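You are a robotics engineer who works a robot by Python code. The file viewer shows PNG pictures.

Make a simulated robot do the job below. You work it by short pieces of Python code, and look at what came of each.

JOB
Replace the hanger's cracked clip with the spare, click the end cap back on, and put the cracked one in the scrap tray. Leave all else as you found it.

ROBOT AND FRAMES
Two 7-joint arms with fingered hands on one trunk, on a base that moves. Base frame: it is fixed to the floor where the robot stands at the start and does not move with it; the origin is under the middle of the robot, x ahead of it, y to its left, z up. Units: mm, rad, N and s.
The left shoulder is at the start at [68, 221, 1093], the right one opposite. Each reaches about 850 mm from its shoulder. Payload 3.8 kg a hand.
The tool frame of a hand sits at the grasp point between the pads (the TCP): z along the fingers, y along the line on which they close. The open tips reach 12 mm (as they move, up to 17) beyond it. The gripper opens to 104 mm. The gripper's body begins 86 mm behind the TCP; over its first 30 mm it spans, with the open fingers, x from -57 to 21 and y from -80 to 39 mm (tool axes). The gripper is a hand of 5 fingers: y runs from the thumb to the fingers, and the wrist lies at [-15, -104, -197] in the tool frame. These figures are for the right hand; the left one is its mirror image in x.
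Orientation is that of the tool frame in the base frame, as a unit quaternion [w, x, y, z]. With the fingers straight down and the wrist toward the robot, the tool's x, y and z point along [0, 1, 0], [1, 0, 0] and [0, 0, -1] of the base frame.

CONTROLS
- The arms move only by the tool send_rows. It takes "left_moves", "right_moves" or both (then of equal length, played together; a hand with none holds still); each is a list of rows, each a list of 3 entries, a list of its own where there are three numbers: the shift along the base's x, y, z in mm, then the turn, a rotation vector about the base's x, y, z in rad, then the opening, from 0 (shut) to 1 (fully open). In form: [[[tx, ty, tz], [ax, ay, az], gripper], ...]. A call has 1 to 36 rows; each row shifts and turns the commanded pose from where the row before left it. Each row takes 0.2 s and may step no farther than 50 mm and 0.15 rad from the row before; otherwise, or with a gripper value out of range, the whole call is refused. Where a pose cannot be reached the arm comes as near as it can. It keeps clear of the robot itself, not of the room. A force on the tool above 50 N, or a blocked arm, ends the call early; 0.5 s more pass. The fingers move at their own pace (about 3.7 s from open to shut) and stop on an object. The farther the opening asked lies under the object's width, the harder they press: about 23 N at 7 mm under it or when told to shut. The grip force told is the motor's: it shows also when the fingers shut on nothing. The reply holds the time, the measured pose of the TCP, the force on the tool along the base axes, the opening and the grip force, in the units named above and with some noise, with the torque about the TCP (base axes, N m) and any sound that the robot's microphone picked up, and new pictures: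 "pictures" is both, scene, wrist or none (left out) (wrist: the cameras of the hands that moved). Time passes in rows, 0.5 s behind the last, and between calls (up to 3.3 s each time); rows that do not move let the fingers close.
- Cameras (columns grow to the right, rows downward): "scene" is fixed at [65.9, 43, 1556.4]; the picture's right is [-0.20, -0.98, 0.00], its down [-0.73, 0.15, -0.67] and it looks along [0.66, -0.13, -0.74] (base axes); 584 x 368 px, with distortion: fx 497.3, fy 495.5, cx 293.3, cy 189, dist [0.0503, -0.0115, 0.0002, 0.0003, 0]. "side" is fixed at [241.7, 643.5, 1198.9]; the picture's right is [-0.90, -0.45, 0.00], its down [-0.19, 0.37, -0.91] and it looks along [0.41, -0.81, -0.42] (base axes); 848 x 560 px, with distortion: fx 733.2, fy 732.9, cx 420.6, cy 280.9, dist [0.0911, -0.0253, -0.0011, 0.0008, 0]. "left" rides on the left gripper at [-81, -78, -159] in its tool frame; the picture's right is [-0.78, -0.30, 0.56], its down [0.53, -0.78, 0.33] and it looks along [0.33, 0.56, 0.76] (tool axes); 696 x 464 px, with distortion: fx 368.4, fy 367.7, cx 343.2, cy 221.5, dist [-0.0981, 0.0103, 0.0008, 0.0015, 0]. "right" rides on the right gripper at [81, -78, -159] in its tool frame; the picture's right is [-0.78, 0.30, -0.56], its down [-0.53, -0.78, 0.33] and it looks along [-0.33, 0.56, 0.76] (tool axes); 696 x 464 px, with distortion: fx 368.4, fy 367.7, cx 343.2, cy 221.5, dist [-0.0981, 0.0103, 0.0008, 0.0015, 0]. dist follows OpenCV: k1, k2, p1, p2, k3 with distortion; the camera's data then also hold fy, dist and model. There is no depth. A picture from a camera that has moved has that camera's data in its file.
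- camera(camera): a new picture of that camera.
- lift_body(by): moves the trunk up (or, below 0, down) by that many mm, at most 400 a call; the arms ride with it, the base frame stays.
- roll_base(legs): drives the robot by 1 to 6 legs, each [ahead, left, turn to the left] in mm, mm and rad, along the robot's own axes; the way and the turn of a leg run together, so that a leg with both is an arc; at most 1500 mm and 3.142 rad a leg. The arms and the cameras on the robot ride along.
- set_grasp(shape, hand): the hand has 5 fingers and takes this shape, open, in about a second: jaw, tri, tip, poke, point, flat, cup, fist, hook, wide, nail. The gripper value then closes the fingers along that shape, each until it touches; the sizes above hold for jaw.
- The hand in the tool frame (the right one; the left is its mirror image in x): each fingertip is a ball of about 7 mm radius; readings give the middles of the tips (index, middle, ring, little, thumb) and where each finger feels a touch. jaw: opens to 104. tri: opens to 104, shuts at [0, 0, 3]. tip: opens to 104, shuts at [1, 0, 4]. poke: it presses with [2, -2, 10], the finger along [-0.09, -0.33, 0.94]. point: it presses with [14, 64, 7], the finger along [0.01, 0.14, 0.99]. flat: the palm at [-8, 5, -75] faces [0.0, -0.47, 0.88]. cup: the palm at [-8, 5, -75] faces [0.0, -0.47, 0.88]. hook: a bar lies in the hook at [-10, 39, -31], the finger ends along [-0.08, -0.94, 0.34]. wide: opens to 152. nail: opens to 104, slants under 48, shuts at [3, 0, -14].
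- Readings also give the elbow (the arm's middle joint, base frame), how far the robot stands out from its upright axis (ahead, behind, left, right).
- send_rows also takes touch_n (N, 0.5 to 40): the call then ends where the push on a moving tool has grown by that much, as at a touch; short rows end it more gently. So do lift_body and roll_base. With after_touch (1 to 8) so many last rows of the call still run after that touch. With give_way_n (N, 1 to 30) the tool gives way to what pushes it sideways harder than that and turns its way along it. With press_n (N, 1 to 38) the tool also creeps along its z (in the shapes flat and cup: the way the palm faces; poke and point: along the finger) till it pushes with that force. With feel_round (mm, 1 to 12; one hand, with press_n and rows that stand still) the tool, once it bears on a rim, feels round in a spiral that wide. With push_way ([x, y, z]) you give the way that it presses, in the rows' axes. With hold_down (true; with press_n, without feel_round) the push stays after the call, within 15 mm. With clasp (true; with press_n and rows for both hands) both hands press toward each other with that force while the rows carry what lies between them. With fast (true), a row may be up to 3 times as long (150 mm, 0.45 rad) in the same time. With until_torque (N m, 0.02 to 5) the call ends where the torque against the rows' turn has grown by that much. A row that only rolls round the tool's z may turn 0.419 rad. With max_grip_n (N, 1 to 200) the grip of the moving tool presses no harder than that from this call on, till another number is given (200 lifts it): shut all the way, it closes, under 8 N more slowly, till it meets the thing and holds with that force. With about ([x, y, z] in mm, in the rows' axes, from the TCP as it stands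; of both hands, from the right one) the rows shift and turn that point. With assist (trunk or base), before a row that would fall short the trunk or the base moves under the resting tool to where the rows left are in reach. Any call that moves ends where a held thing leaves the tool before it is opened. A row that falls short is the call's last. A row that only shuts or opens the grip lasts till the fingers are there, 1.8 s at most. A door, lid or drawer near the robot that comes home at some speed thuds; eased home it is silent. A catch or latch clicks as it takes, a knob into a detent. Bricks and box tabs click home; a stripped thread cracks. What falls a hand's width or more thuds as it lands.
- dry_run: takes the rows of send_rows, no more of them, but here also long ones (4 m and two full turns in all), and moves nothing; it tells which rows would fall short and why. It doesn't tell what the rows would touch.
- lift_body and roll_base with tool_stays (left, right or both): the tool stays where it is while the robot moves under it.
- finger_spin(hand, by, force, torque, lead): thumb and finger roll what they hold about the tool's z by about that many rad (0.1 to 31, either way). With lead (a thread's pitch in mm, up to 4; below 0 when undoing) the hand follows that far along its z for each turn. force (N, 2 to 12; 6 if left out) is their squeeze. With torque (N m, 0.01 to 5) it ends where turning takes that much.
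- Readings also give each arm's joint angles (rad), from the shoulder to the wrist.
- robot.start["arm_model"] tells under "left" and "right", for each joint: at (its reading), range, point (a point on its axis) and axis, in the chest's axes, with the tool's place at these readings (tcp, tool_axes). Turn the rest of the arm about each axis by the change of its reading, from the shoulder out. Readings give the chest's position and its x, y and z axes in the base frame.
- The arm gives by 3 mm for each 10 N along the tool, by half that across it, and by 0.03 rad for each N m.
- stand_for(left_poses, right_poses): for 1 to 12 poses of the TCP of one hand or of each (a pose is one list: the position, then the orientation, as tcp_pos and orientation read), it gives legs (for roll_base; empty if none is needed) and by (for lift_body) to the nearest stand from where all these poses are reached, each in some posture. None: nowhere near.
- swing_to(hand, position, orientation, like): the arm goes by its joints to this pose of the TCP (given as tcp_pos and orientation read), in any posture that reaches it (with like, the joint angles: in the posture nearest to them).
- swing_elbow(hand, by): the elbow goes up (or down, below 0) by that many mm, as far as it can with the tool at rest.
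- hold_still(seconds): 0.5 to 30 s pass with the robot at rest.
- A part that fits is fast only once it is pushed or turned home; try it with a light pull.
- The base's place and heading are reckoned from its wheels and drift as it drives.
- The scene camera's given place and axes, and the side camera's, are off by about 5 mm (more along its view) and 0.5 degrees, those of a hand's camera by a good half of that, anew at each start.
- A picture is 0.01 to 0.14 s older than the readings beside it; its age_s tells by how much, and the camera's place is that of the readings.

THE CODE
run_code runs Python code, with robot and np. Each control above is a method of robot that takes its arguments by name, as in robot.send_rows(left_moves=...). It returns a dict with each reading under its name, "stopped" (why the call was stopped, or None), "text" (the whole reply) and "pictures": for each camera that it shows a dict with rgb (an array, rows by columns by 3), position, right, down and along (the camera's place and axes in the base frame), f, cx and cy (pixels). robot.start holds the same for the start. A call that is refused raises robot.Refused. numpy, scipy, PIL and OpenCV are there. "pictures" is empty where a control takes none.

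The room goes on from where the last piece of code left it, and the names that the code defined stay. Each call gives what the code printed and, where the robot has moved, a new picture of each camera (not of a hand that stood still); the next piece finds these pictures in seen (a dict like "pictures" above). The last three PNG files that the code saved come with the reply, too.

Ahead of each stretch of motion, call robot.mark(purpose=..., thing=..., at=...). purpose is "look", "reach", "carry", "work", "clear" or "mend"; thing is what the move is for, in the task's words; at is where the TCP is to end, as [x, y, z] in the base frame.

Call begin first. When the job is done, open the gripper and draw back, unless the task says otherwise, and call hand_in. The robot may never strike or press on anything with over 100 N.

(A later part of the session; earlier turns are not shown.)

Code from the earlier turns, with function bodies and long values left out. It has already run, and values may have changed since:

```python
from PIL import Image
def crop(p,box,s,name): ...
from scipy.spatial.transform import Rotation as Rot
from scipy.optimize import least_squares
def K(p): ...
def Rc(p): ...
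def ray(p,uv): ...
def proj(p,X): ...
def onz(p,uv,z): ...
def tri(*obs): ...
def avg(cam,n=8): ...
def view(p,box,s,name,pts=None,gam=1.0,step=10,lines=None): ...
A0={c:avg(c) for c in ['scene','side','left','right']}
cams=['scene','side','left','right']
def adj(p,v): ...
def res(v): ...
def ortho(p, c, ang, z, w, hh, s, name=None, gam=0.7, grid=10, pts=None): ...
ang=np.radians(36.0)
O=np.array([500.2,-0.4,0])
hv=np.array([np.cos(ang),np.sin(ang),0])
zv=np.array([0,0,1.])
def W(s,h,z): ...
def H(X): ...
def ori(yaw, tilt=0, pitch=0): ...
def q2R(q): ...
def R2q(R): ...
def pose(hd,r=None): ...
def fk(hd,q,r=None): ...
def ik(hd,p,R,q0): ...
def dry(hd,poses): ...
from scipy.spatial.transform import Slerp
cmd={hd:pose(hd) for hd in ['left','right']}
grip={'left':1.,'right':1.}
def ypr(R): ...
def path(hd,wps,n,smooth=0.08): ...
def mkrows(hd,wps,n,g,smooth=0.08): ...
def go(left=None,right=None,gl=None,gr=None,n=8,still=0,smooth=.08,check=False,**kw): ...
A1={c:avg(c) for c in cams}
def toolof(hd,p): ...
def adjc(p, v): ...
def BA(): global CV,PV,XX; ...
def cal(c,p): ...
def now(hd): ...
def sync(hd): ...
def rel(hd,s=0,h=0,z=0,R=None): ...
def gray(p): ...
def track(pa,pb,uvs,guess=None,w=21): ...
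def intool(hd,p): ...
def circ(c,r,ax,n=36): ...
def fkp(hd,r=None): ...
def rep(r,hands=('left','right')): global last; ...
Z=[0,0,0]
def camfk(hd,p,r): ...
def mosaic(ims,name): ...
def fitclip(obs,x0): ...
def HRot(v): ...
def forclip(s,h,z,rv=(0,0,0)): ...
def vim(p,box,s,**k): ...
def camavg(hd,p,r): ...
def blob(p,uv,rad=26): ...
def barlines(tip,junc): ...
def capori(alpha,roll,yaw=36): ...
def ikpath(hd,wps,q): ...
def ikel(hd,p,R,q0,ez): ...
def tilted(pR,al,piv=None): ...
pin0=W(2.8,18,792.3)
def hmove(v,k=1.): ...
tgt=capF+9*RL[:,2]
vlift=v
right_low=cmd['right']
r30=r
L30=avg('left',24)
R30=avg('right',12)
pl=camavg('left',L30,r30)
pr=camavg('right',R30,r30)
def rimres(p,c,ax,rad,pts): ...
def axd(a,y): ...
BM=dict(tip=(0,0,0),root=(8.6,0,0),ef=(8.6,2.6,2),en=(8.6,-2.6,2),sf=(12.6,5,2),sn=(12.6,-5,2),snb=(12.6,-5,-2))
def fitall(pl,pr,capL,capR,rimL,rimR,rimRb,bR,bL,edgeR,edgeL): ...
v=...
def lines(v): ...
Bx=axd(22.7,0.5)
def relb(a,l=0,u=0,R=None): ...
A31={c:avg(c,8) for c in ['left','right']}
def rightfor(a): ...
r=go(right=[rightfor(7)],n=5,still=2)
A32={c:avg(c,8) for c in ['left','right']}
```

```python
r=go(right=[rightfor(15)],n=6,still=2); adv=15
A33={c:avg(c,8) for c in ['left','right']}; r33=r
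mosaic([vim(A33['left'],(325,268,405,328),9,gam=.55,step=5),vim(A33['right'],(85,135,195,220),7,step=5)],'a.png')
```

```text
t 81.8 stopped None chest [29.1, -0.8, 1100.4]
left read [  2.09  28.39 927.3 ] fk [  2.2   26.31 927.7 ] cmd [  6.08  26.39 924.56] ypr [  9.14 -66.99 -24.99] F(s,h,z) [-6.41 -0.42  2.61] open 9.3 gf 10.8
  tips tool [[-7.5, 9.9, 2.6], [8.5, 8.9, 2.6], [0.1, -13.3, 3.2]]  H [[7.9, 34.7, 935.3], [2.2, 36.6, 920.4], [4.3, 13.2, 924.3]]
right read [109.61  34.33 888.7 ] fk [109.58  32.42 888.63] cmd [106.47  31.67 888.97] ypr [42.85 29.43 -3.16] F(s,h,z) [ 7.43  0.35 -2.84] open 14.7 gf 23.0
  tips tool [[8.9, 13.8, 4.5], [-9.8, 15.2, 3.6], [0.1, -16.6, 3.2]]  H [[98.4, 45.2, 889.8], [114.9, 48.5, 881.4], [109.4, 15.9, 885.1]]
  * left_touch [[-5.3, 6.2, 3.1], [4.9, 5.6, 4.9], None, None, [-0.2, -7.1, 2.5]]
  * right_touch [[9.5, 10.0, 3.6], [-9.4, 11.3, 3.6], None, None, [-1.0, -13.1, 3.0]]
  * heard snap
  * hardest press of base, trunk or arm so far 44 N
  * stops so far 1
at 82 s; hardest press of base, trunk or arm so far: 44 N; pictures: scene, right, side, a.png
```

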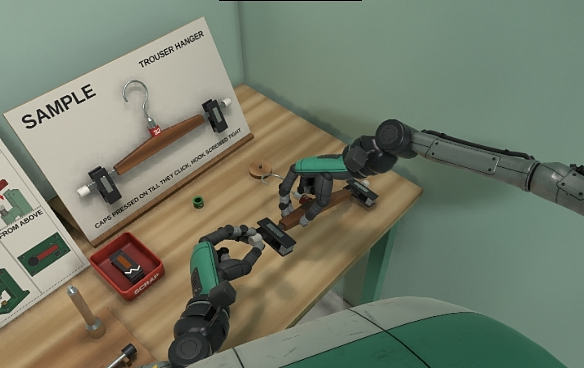

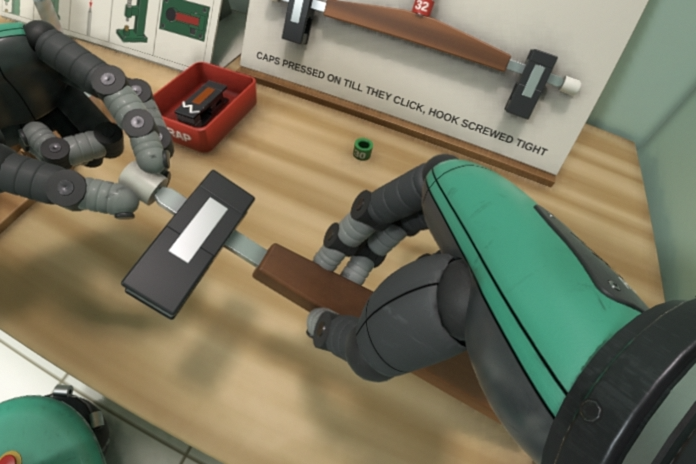

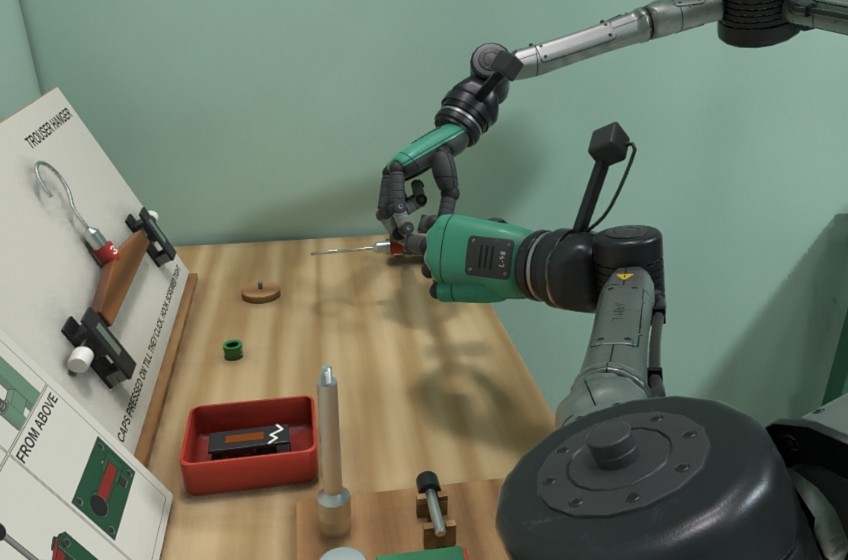

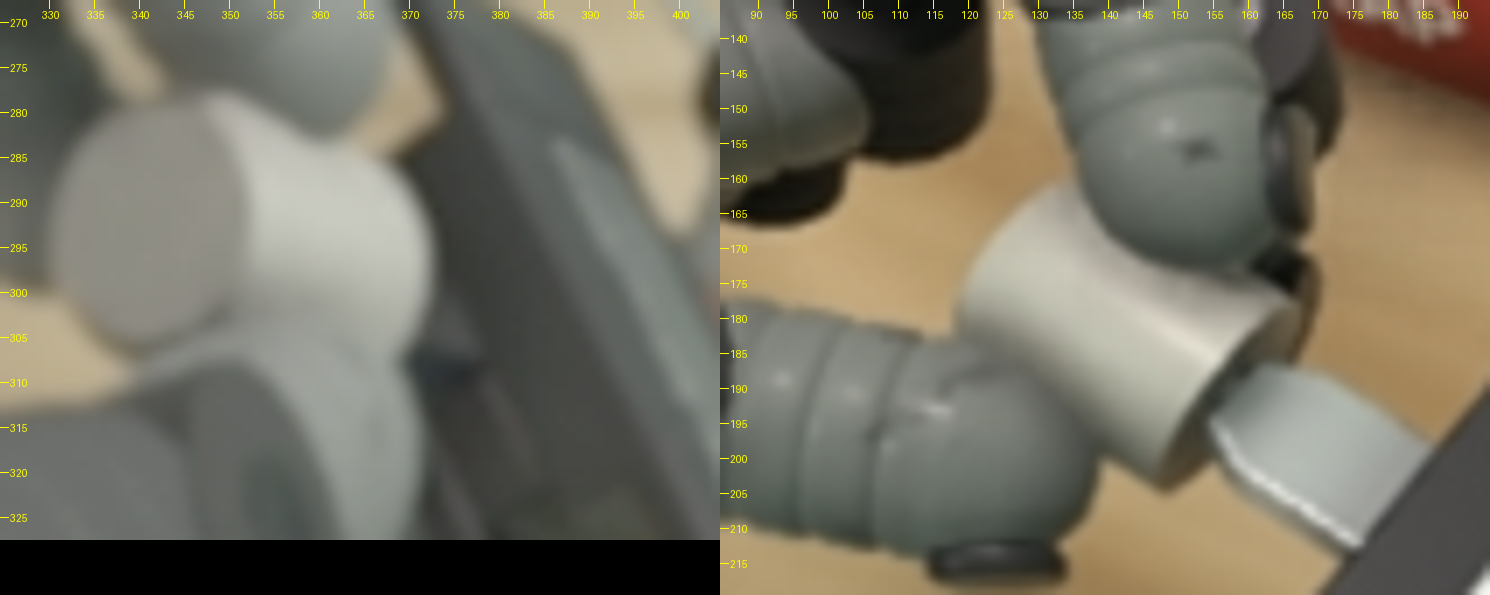

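```python
robot.mark(purpose='work',thing='end cap (light pull to check)',at=rightfor(2.5)[0].round().tolist())
r=go(right=[rightfor(2.5)],n=6,still=3); adv=2.5
A34={c:avg(c,8) for c in ['left','right']}; r34=r
mosaic([vim(A34['left'],(325,268,405,328),9,gam=.55,step=5),vim(A34['right'],(85,135,195,220),7,step=5)],'a.png')
```

```text
t 83.7 stopped None chest [29.1, -0.8, 1100.4]
left read [  5.85  27.27 926.4 ] fk [  5.63  25.59 927.04] cmd [  6.08  26.39 924.56] ypr [  9.21 -66.94 -24.74] F(s,h,z) [ 3.66  0.64 -1.52] open 8.8 gf 11.6
  tips tool [[-7.9, 10.4, 3.3], [9.2, 10.1, 4.1], [-0.2, -11.9, 2.5]]  H [[12.1, 34.4, 934.8], [6.9, 37.1, 918.8], [7.3, 13.8, 924.4]]
right read [115.51  33.26 886.4 ] fk [115.76  30.95 886.07] cmd [118.6   31.74 885.72] ypr [43.21 29.17 -2.98] F(s,h,z) [-3.68 -0.9   1.09] open 14.6 gf 22.5
  tips tool [[10.0, 13.6, 4.3], [-9.8, 15.2, 3.6], [1.8, -16.5, 3.1]]  H [[103.6, 43.4, 887.8], [121.0, 47.1, 878.9], [114.3, 14.3, 883.5]]
  * left_touch [[-6.1, 5.6, 4.1], [5.6, 7.0, 3.9], None, None, [-0.1, -7.3, 3.6]]
  * right_touch [[10.8, 9.4, 4.0], [-8.7, 9.7, 2.6], None, None, [1.0, -13.3, 3.0]]
  * hardest press of base, trunk or arm so far 44 N
  * stops so far 1
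at 84 s; hardest press of base, trunk or arm so far: 44 N; pictures: scene, right, side, a.png
```

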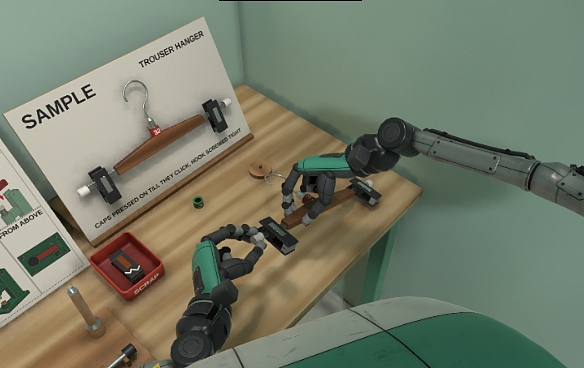

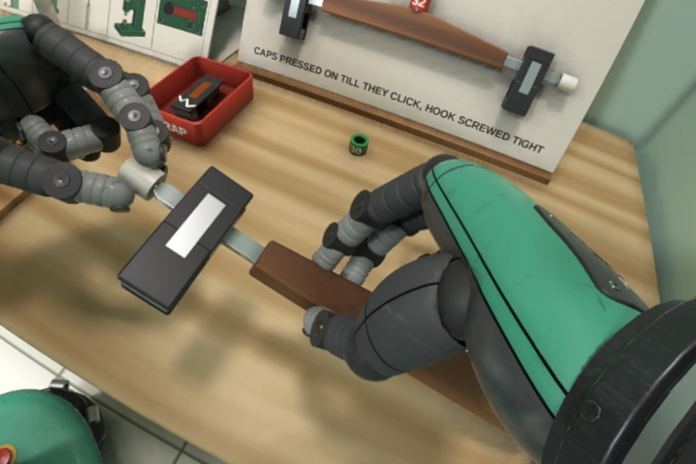

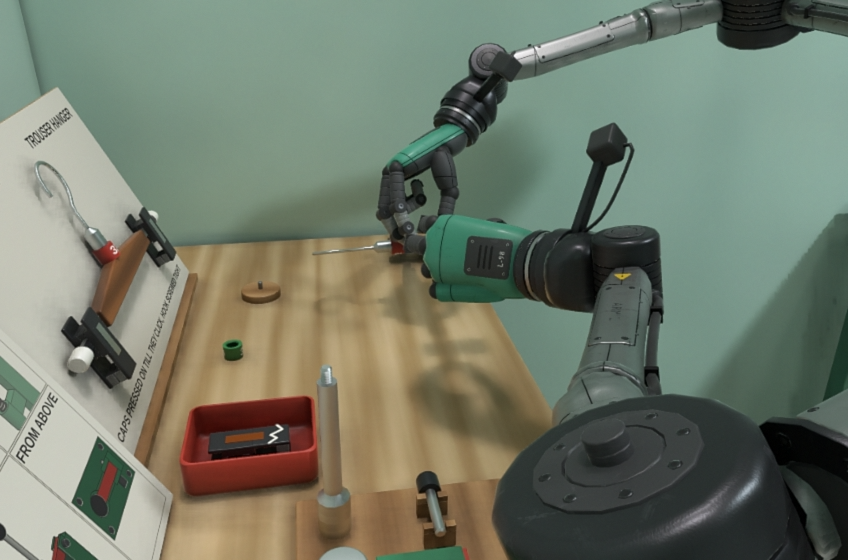

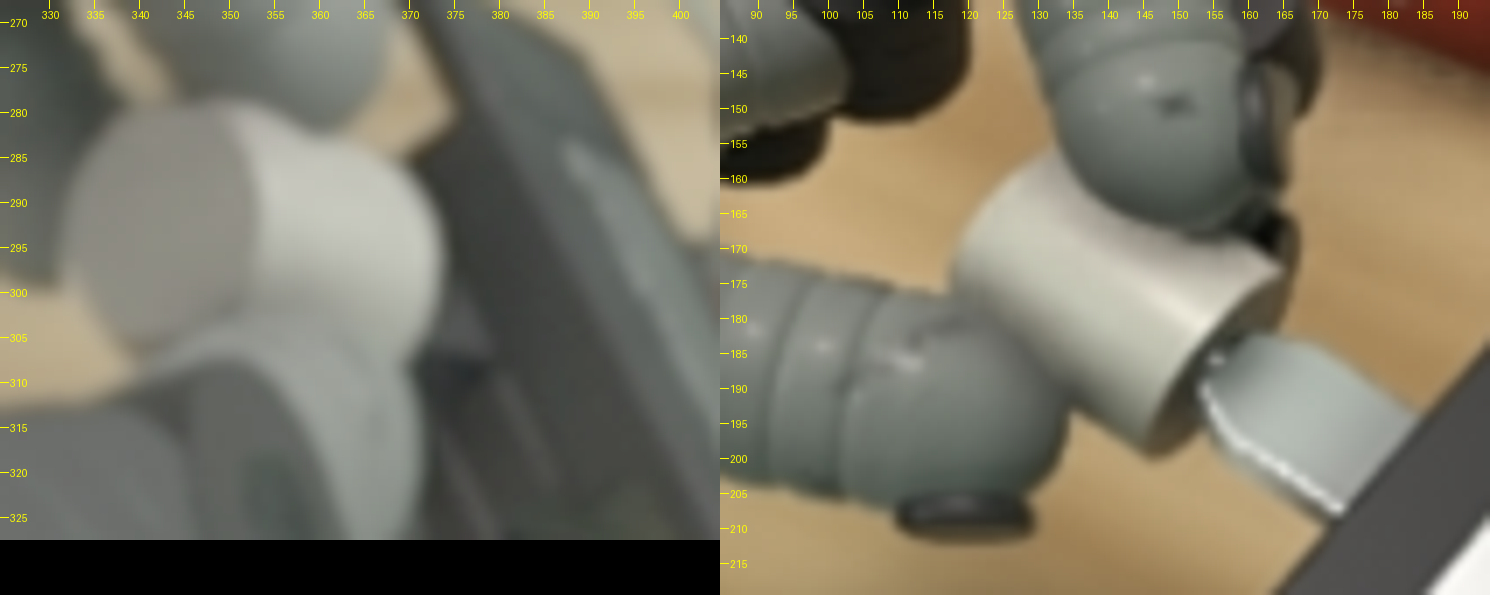

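```python
robot.mark(purpose='clear',thing='end cap',at=cmd['left'][0].round().tolist())
r=go(right=[rightfor(6.5)],n=2); adv=6.5
r=robot.swing_elbow(hand='left',by=40); rep(r,['left']); print(H(r['left_elbow']),r['left_joint angles'])
r=robot.send_rows(left_moves=[[Z,Z,.36]]); grip['left']=.36; rep(r); print(H(r['left_elbow']),r['left_joint angles'])
A35={c:avg(c,4) for c in ['left','right']}; r35=r
view(A35['right'],(60,110,280,290),5,'a.png',step=20)
q=np.array(r['left_joint angles'])
Rend=ori(8,-10); s2=Slerp([0,1],Rot.from_matrix([cmd['left'][1],Rend]))
wl=[(cmd['left'][0]+25*zv,s2(.1).as_matrix()),(W(0,20,975),s2(.5).as_matrix()),(W(-10,20,1000),Rend)]
ikpath('left',[cmd['left']]+wl,q); dry('left',wl)
```

```text
t 84.5 stopped None chest [29.1, -0.8, 1100.4]
left read [  5.13  27.3  926.1 ] fk [  4.69  26.62 926.93] cmd [  6.08  26.39 924.56] ypr [  9.21 -66.94 -24.74] F(s,h,z) [ 0.16  1.24 -1.3 ] open 8.8 gf 11.1
  tips tool [[-7.9, 10.4, 3.3], [9.2, 10.1, 4.1], [-0.2, -11.9, 2.5]]  H [[11.2, 35.5, 934.7], [6.0, 38.2, 918.7], [6.4, 14.9, 924.3]]
right read [114.52  32.24 885.9 ] fk [114.49  31.27 887.36] cmd [114.72  31.72 886.76] ypr [42.92 28.88 -3.15] F(s,h,z) [-1.23 -0.84  1.3 ] open 14.9 gf 22.6
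  tips tool [[8.7, 14.1, 3.8], [-9.8, 15.2, 3.6], [0.5, -16.2, 2.8]]  H [[103.7, 44.3, 888.9], [119.8, 47.4, 880.2], [114.2, 15.1, 884.4]]
  * left_touch [[-6.2, 6.5, 3.3], [4.5, 6.9, 4.2], None, None, [-0.1, -7.4, 3.1]]
  * right_touch [[8.6, 10.9, 3.7], [-9.7, 10.9, 3.0], None, None, [0.7, -14.3, 3.1]]
  * hardest press of base, trunk or arm so far 44 N
  * stops so far 1
t 85.4 stopped None chest [29.3, -0.9, 1099.9]
left read [  5.07  27.22 926.  ] fk [  4.59  25.67 925.79] cmd [  6.08  26.39 924.56] ypr [  9.23 -67.06 -24.83] F(s,h,z) [-0.15  0.48 -2.  ] open 8.8 gf 11.1
  tips tool [[-7.9, 10.4, 3.3], [9.2, 10.1, 4.1], [-0.2, -11.9, 2.5]]  H [[11.1, 34.5, 933.6], [5.9, 37.2, 917.5], [6.2, 13.9, 923.2]]
  * left_touch [[-6.1, 5.7, 4.0], [5.2, 6.9, 4.2], None, None, [0.1, -7.7, 2.9]]
  * right_touch [[8.0, 9.3, 4.3], [-8.5, 9.3, 2.6], None, None, [1.3, -12.8, 3.2]]
  * hardest press of base, trunk or arm so far 44 N
  * stops so far 1
[-487.36   64.85 1034.3 ] [1.52, 0.885, -1.765, 2.302, -0.262, -1.15, 2.897]
t 87.1 stopped None chest [29.3, -0.8, 1099.9]
left read [  5.09  27.08 926.5 ] fk [  4.31  25.48 926.45] cmd [  6.08  26.39 924.56] ypr [  9.07 -67.   -24.92] F(s,h,z) [-0.05  0.05 -0.53] open 37.7 gf 0.1
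  tips tool [[-7.6, 25.0, 4.5], [8.5, 25.7, 4.0], [-0.2, -27.3, 2.2]]  H [[12.8, 48.8, 935.9], [6.8, 52.3, 921.4], [4.6, -1.4, 921.4]]
right read [114.28  32.42 886.6 ] fk [114.01  31.   886.13] cmd [114.72  31.72 886.76] ypr [42.83 28.97 -2.97] F(s,h,z) [ 0.07 -0.12  0.  ] open 14.4 gf 22.9
  tips tool [[7.7, 14.2, 4.1], [-8.4, 15.1, 4.1], [0.2, -17.6, 2.6]]  H [[104.0, 44.3, 886.9], [117.9, 46.9, 879.2], [114.2, 13.5, 883.1]]
  * right_touch [[8.2, 10.3, 3.9], [-8.4, 10.7, 3.2], None, None, [0.2, -12.8, 2.9]]
  * hardest press of base, trunk or arm so far 44 N
  * stops so far 1
[-487.36   64.85 1034.3 ] [1.52, 0.887, -1.763, 2.304, -0.26, -1.148, 2.894]
   [ 1.64  0.9  -1.73  2.34 -0.02 -1.14  2.73] 0.0 elbow [-483.11   67.68 1058.76] wrist [-187.58  -68.68 1008.33]
   [ 1.94  0.85 -1.69  2.29  0.67 -1.17  2.21] 0.0 elbow [-467.9    70.2  1122.98] wrist [-165.15  -58.08 1103.96]
   [ 2.13  0.63 -1.64  2.01  1.25 -1.4   1.62] 0.0 elbow [-412.53   60.26 1178.49] wrist [-102.17  -49.2  1191.64]
every row is in reach
left fingertips at the last pose, as now bent (base frame): [[536.0, 14.0, 997.0], [535.0, 31.0, 994.0], [498.0, 52.0, 1050.0], [496.0, 65.0, 1055.0], [484.0, 15.0, 996.0]]
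at 87 s; hardest press of base, trunk or arm so far: 44 N; pictures: scene, left, side, a.png
```

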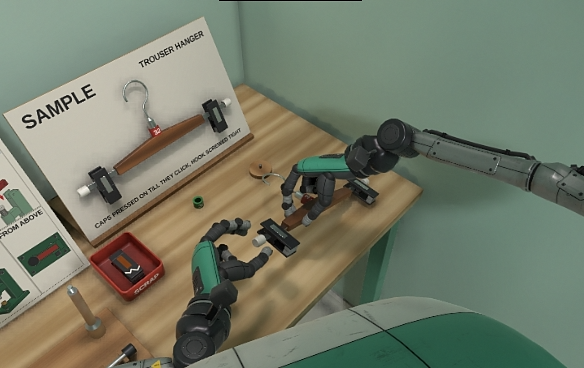

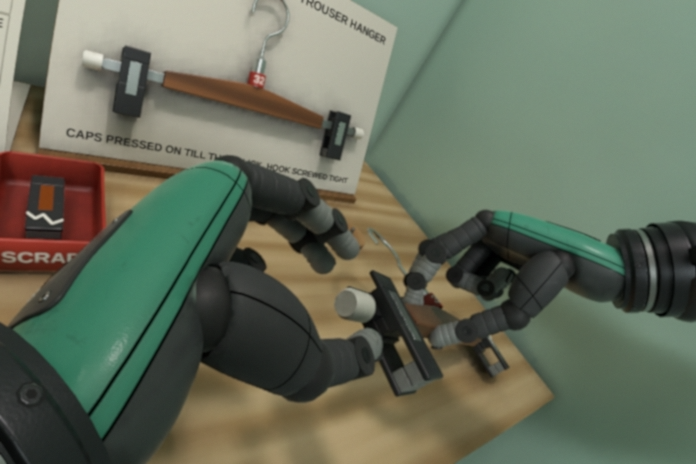

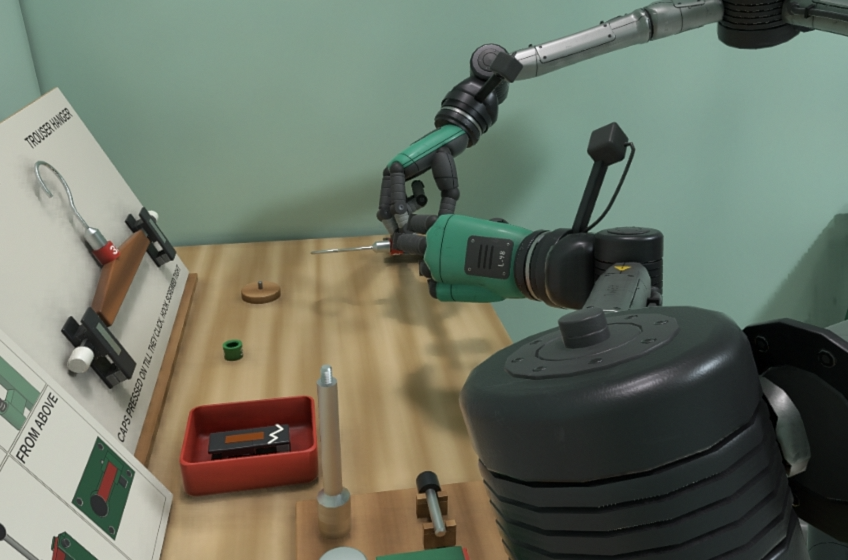

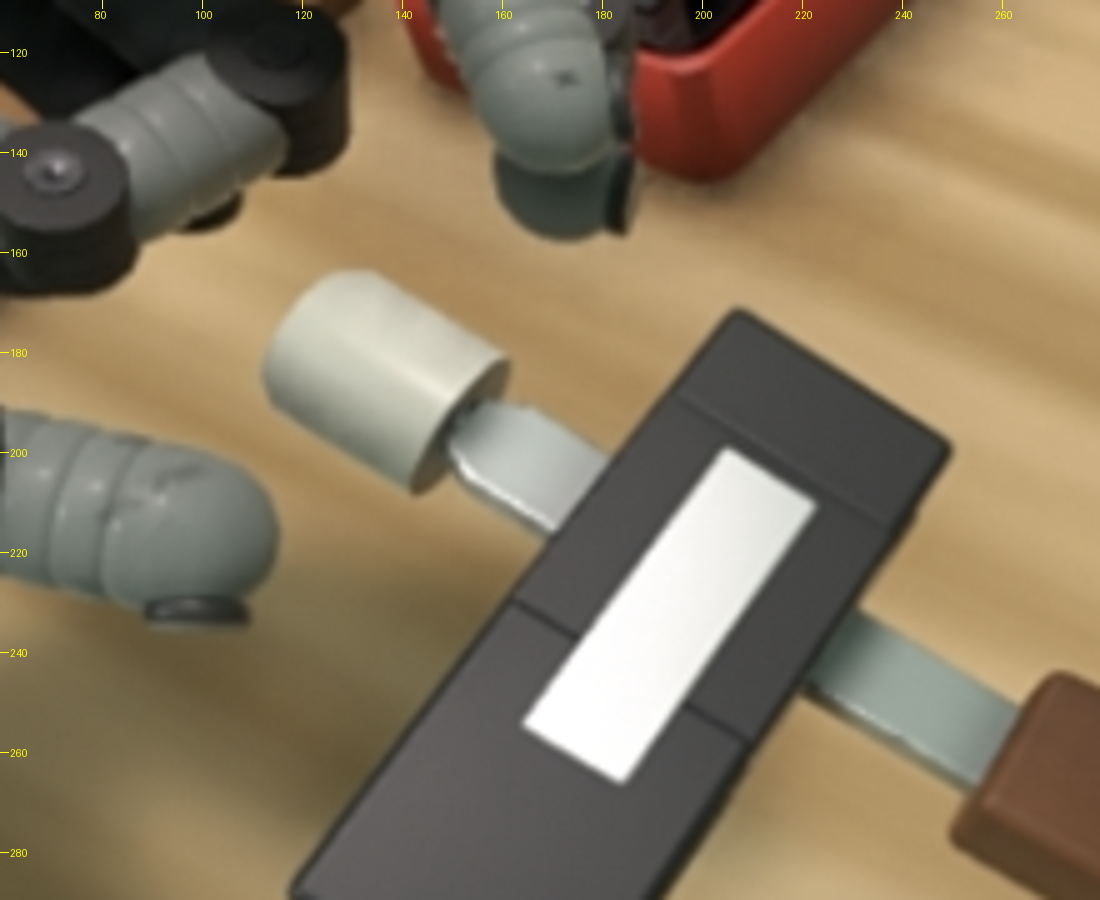

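```python
t=tgt-adv*Bx[:,0]; vnow=least_squares(lambda v:hmove(v)(pin0)[0]-t,vlift).x
wr=[]
for k in np.linspace(1,0,11)[1:]:
    p,R=hmove(vnow,k)(*right_low); f=np.clip((.8-k)/.55,0,1); f=f*f*(3-2*f)
    wr.append((p-19*f*hv+(1-k)*.5*zv,R))
Rend=ori(8,-25); s2=Slerp([0,1],Rot.from_matrix([cmd['left'][1],Rend]))
wl=[(cmd['left'][0]+25*zv,s2(.1).as_matrix()),(W(0,22,965),s2(.5).as_matrix()),(W(-15,22,985),Rend)]
go(left=wl,right=wr,n=14,check=True)
robot.mark(purpose='carry',thing='hanger back onto the table',at=wr[-1][0].round().tolist())
r=go(left=wl,right=wr,gl=.7,n=14,smooth=.04,still=2); print(H(r['left_elbow']))
A36={c:avg(c,4) for c in cams}; r36=r
view(A36['side'],(300,200,520,380),5,'a.png',step=20,gam=.7)
```

```text
every row is in reach
left fingertips at the last pose, as now bent (base frame): [[535.0, 20.0, 986.0], [534.0, 36.0, 979.0], [496.0, 71.0, 1027.0], [493.0, 84.0, 1028.0], [483.0, 21.0, 984.0]]
right fingertips at the last pose, as now bent (base frame): [[578.0, -70.0, 794.0], [590.0, -81.0, 793.0], [593.0, -112.0, 859.0], [601.0, -122.0, 864.0], [561.0, -98.0, 794.0]]
t 90.4 stopped None chest [29.3, -0.8, 1100.1]
left read [-17.21  22.76 987.  ] fk [-16.52  20.53 987.72] cmd [-15.  22. 985.] ypr [  7.94 -25.12   0.19] F(s,h,z) [ 0.01  0.09 -0.36] open 73.7 gf 0.0
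  tips tool [[-8.0, 44.2, 4.1], [9.2, 44.6, 3.9], [0.4, -45.3, 2.3]]  H [[12.3, 55.3, 987.4], [-1.3, 63.0, 980.2], [-37.4, -19.7, 985.5]]
right read [112.56   8.95 796.8 ] fk [112.78   7.77 797.26] cmd [114.    8.2 796.8] ypr [43.14  6.88 -0.02] F(s,h,z) [ 0.06  0.23 -0.87] open 14.8 gf 23.0
  tips tool [[7.4, 14.5, 4.4], [-8.4, 15.1, 4.1], [-0.3, -17.1, 3.1]]  H [[103.1, 21.2, 793.8], [118.7, 23.8, 792.2], [114.9, -9.2, 794.1]]
  * right_touch [[6.8, 10.4, 3.8], [-7.8, 10.9, 2.7], None, None, [0.1, -13.5, 2.7]]
  * hardest press of base, trunk or arm so far 44 N
  * stops so far 1
[-466.42   66.45 1136.7 ]
at 90 s; hardest press of base, trunk or arm so far: 44 N; pictures: scene, right, left, side, a.png
```

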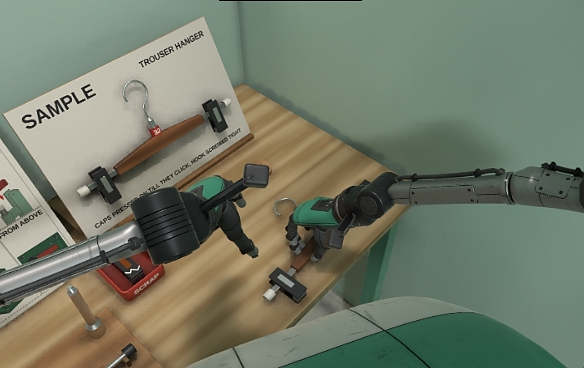

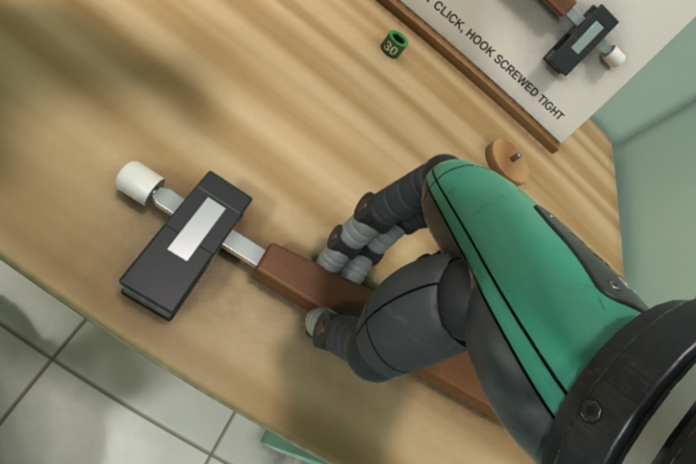

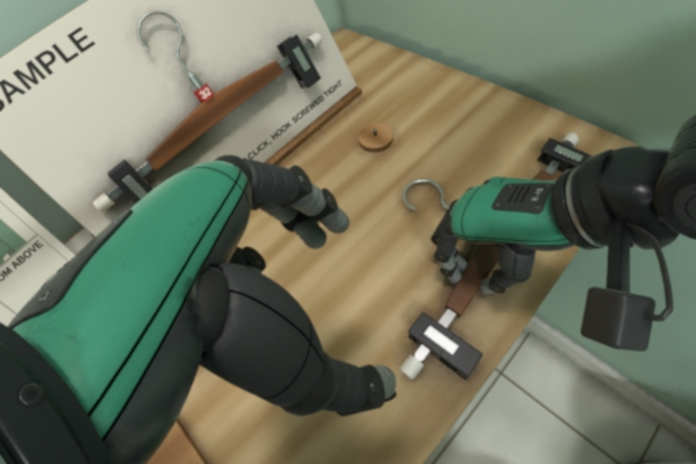

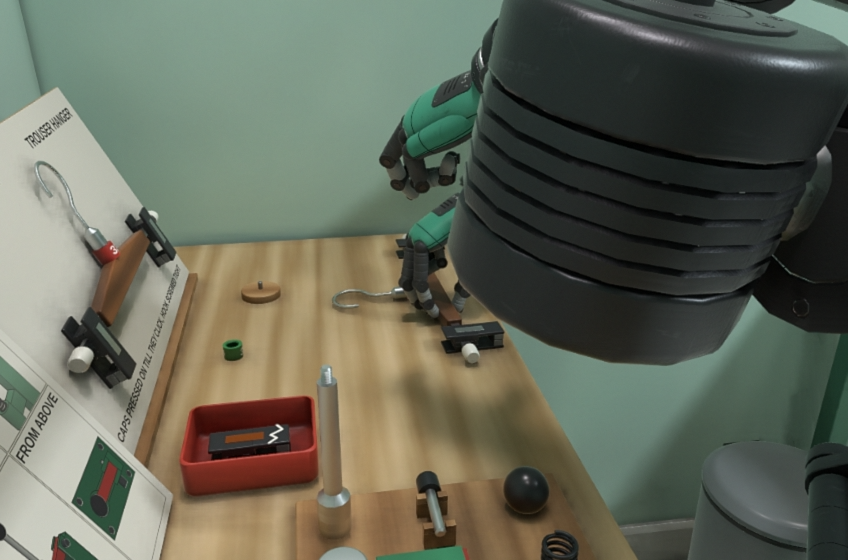

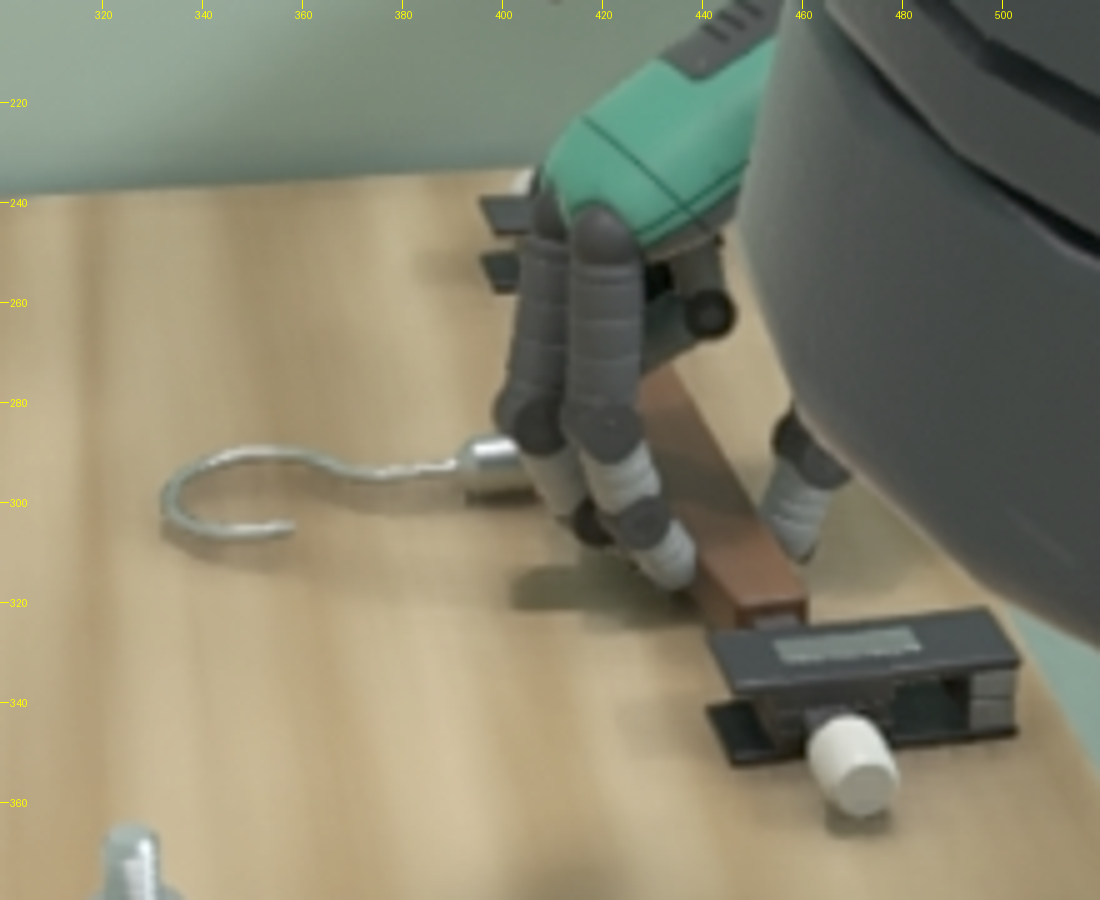

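```python
wr=[rel('right',0,0,40),(W(190,-100,960),ori(22,7))]
go(right=wr,n=10,check=True)
robot.mark(purpose='clear',thing='hanger',at=wr[-1][0].round().tolist())
r=robot.send_rows(right_moves=[[Z,Z,.38]]); grip['right']=.38; rep(r,['right'])
if 'right_touch' not in r:
    r=go(right=wr,gr=[.38]*3+[.7]*7,n=10)
A37={c:avg(c,8) for c in cams}; r37=r
M=Image.new('RGB',(1290,2*630))
M.paste(ortho(cal('scene',A0['scene']),O,ang,797,(-30,400),(-65,145),3,grid=50),(0,0)); M.paste(ortho(cal('scene',A37['scene']),O,ang,797,(-30,400),(-65,145),3,grid=50),(0,630)); M.save('a.png')
M=Image.new('RGB',(1200,2*480))
M.paste(ortho(cal('left',A1['left']),O,ang,792.5,(-20,80),(-20,20),12,grid=5),(0,0)); M.paste(ortho(camfk('right',A36['right'],r36),O,ang,793.5,(-20,80),(-20,20),12,grid=5),(0,480)); M.save('b.png')
```

```text
every row is in reach
right fingertips at the last pose, as now bent (base frame): [[541.0, -199.0, 958.0], [548.0, -212.0, 956.0], [540.0, -243.0, 1022.0], [544.0, -255.0, 1027.0], [515.0, -217.0, 958.0]]
t 92.2 stopped None chest [29.1, -0.8, 1100.1]
right read [112.5    8.87 797.1 ] fk [113.45   7.47 797.66] cmd [114.    8.2 796.8] ypr [43.14  6.88 -0.02] F(s,h,z) [ 0.06 -0.01 -0.22] open 38.0 gf 0.1
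  tips tool [[8.3, 27.4, 5.6], [-8.3, 27.1, 4.4], [0.1, -28.0, 3.0]]  H [[101.2, 33.6, 793.1], [117.7, 35.3, 792.3], [116.5, -20.4, 794.6]]
  * hardest press of base, trunk or arm so far 44 N
  * stops so far 1
t 94.6 stopped None chest [28.9, -1.0, 1100.3]
left read [-17.24  22.54 986.9 ] fk [-16.95  20.91 986.87] cmd [-15.  22. 985.] ypr [  7.94 -25.28   0.2 ] F(s,h,z) [0.04 0.22 0.4 ] open 73.7 gf 0.1
  tips tool [[-8.0, 44.2, 4.1], [9.2, 44.6, 3.9], [0.4, -45.3, 2.3]]  H [[11.8, 55.7, 986.5], [-1.8, 63.4, 979.4], [-37.8, -19.3, 984.7]]
right read [189.08 -99.92 960.4 ] fk [ 188.62 -101.23  958.98] cmd [ 190. -100.  960.] ypr [22.14  7.12  0.09] F(s,h,z) [-0.15 -0.88  0.4 ] open 74.9 gf 0.1
  tips tool [[8.8, 43.5, 4.6], [-9.4, 44.0, 3.6], [0.2, -44.3, 2.3]]  H [[190.0, -56.8, 955.4], [207.7, -60.6, 954.1], [177.6, -144.1, 956.8]]
  * hardest press of base, trunk or arm so far 44 N
  * stops so far 1
at 95 s; hardest press of base, trunk or arm so far: 44 N; pictures: scene, right, side, a.png, b.png
```

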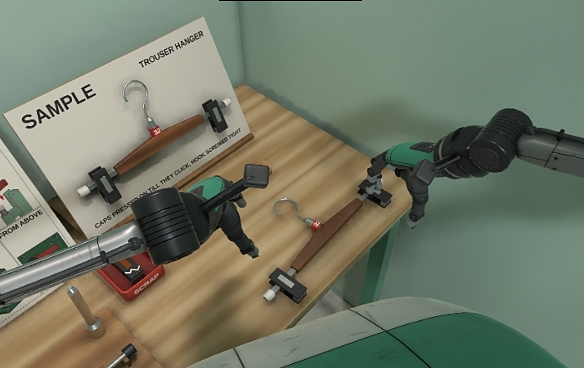

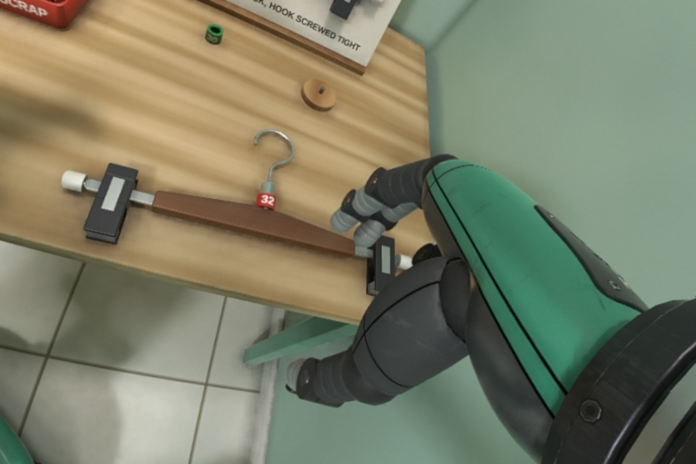

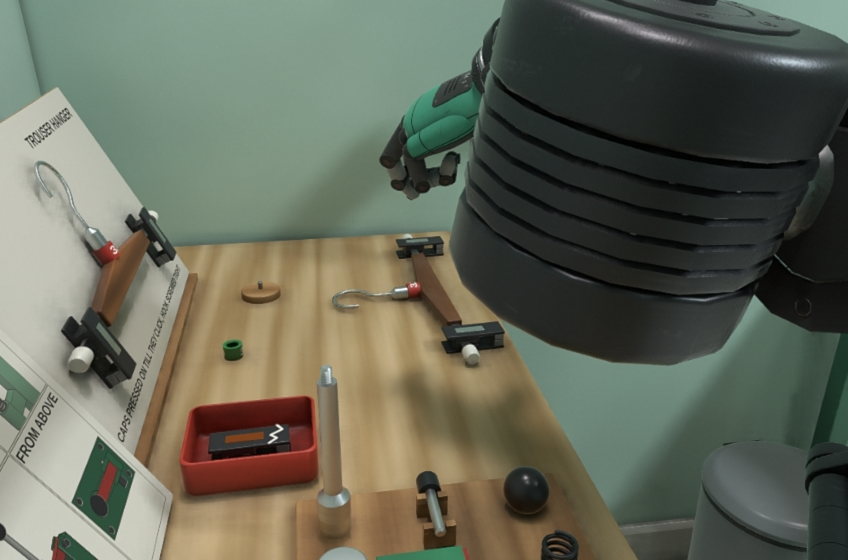

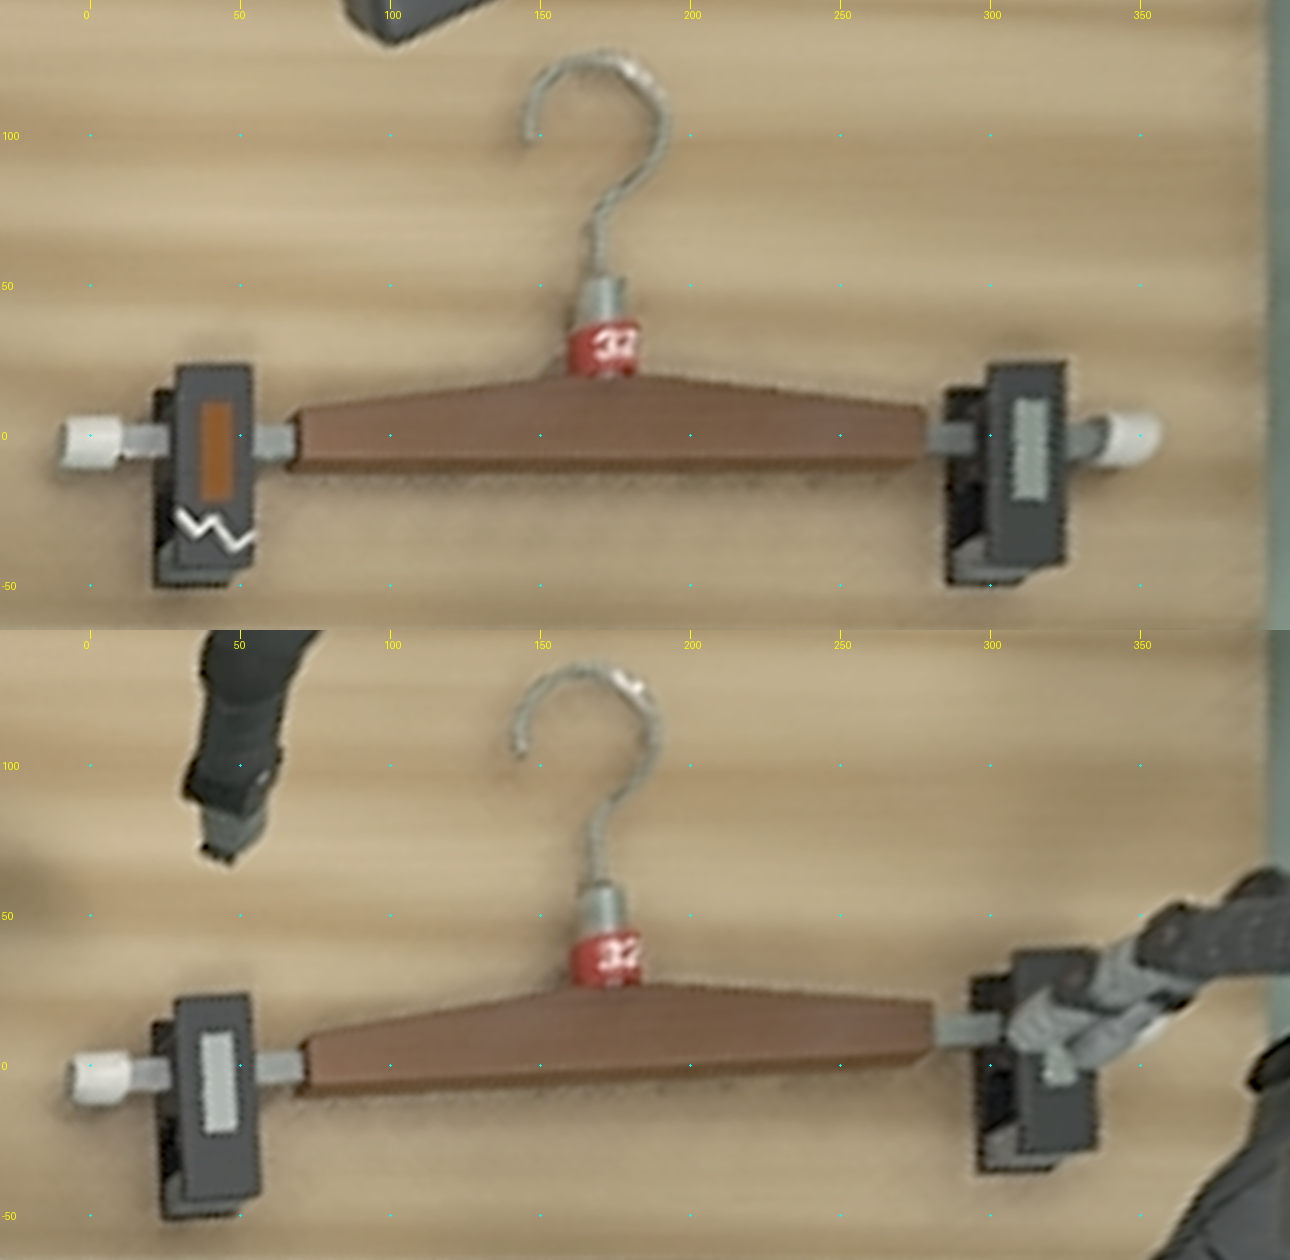

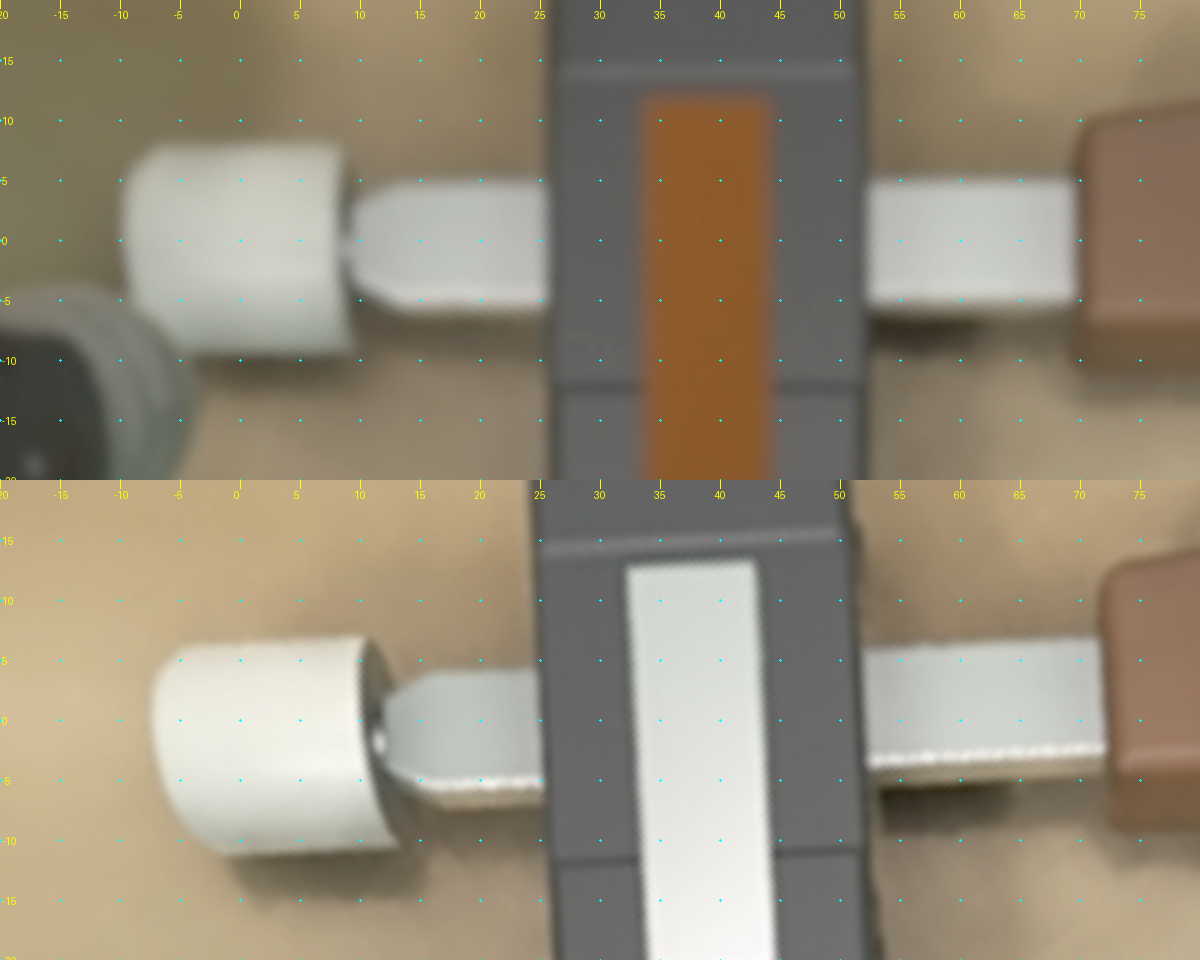

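Request:
hand_in()

```text
Handed in.
```

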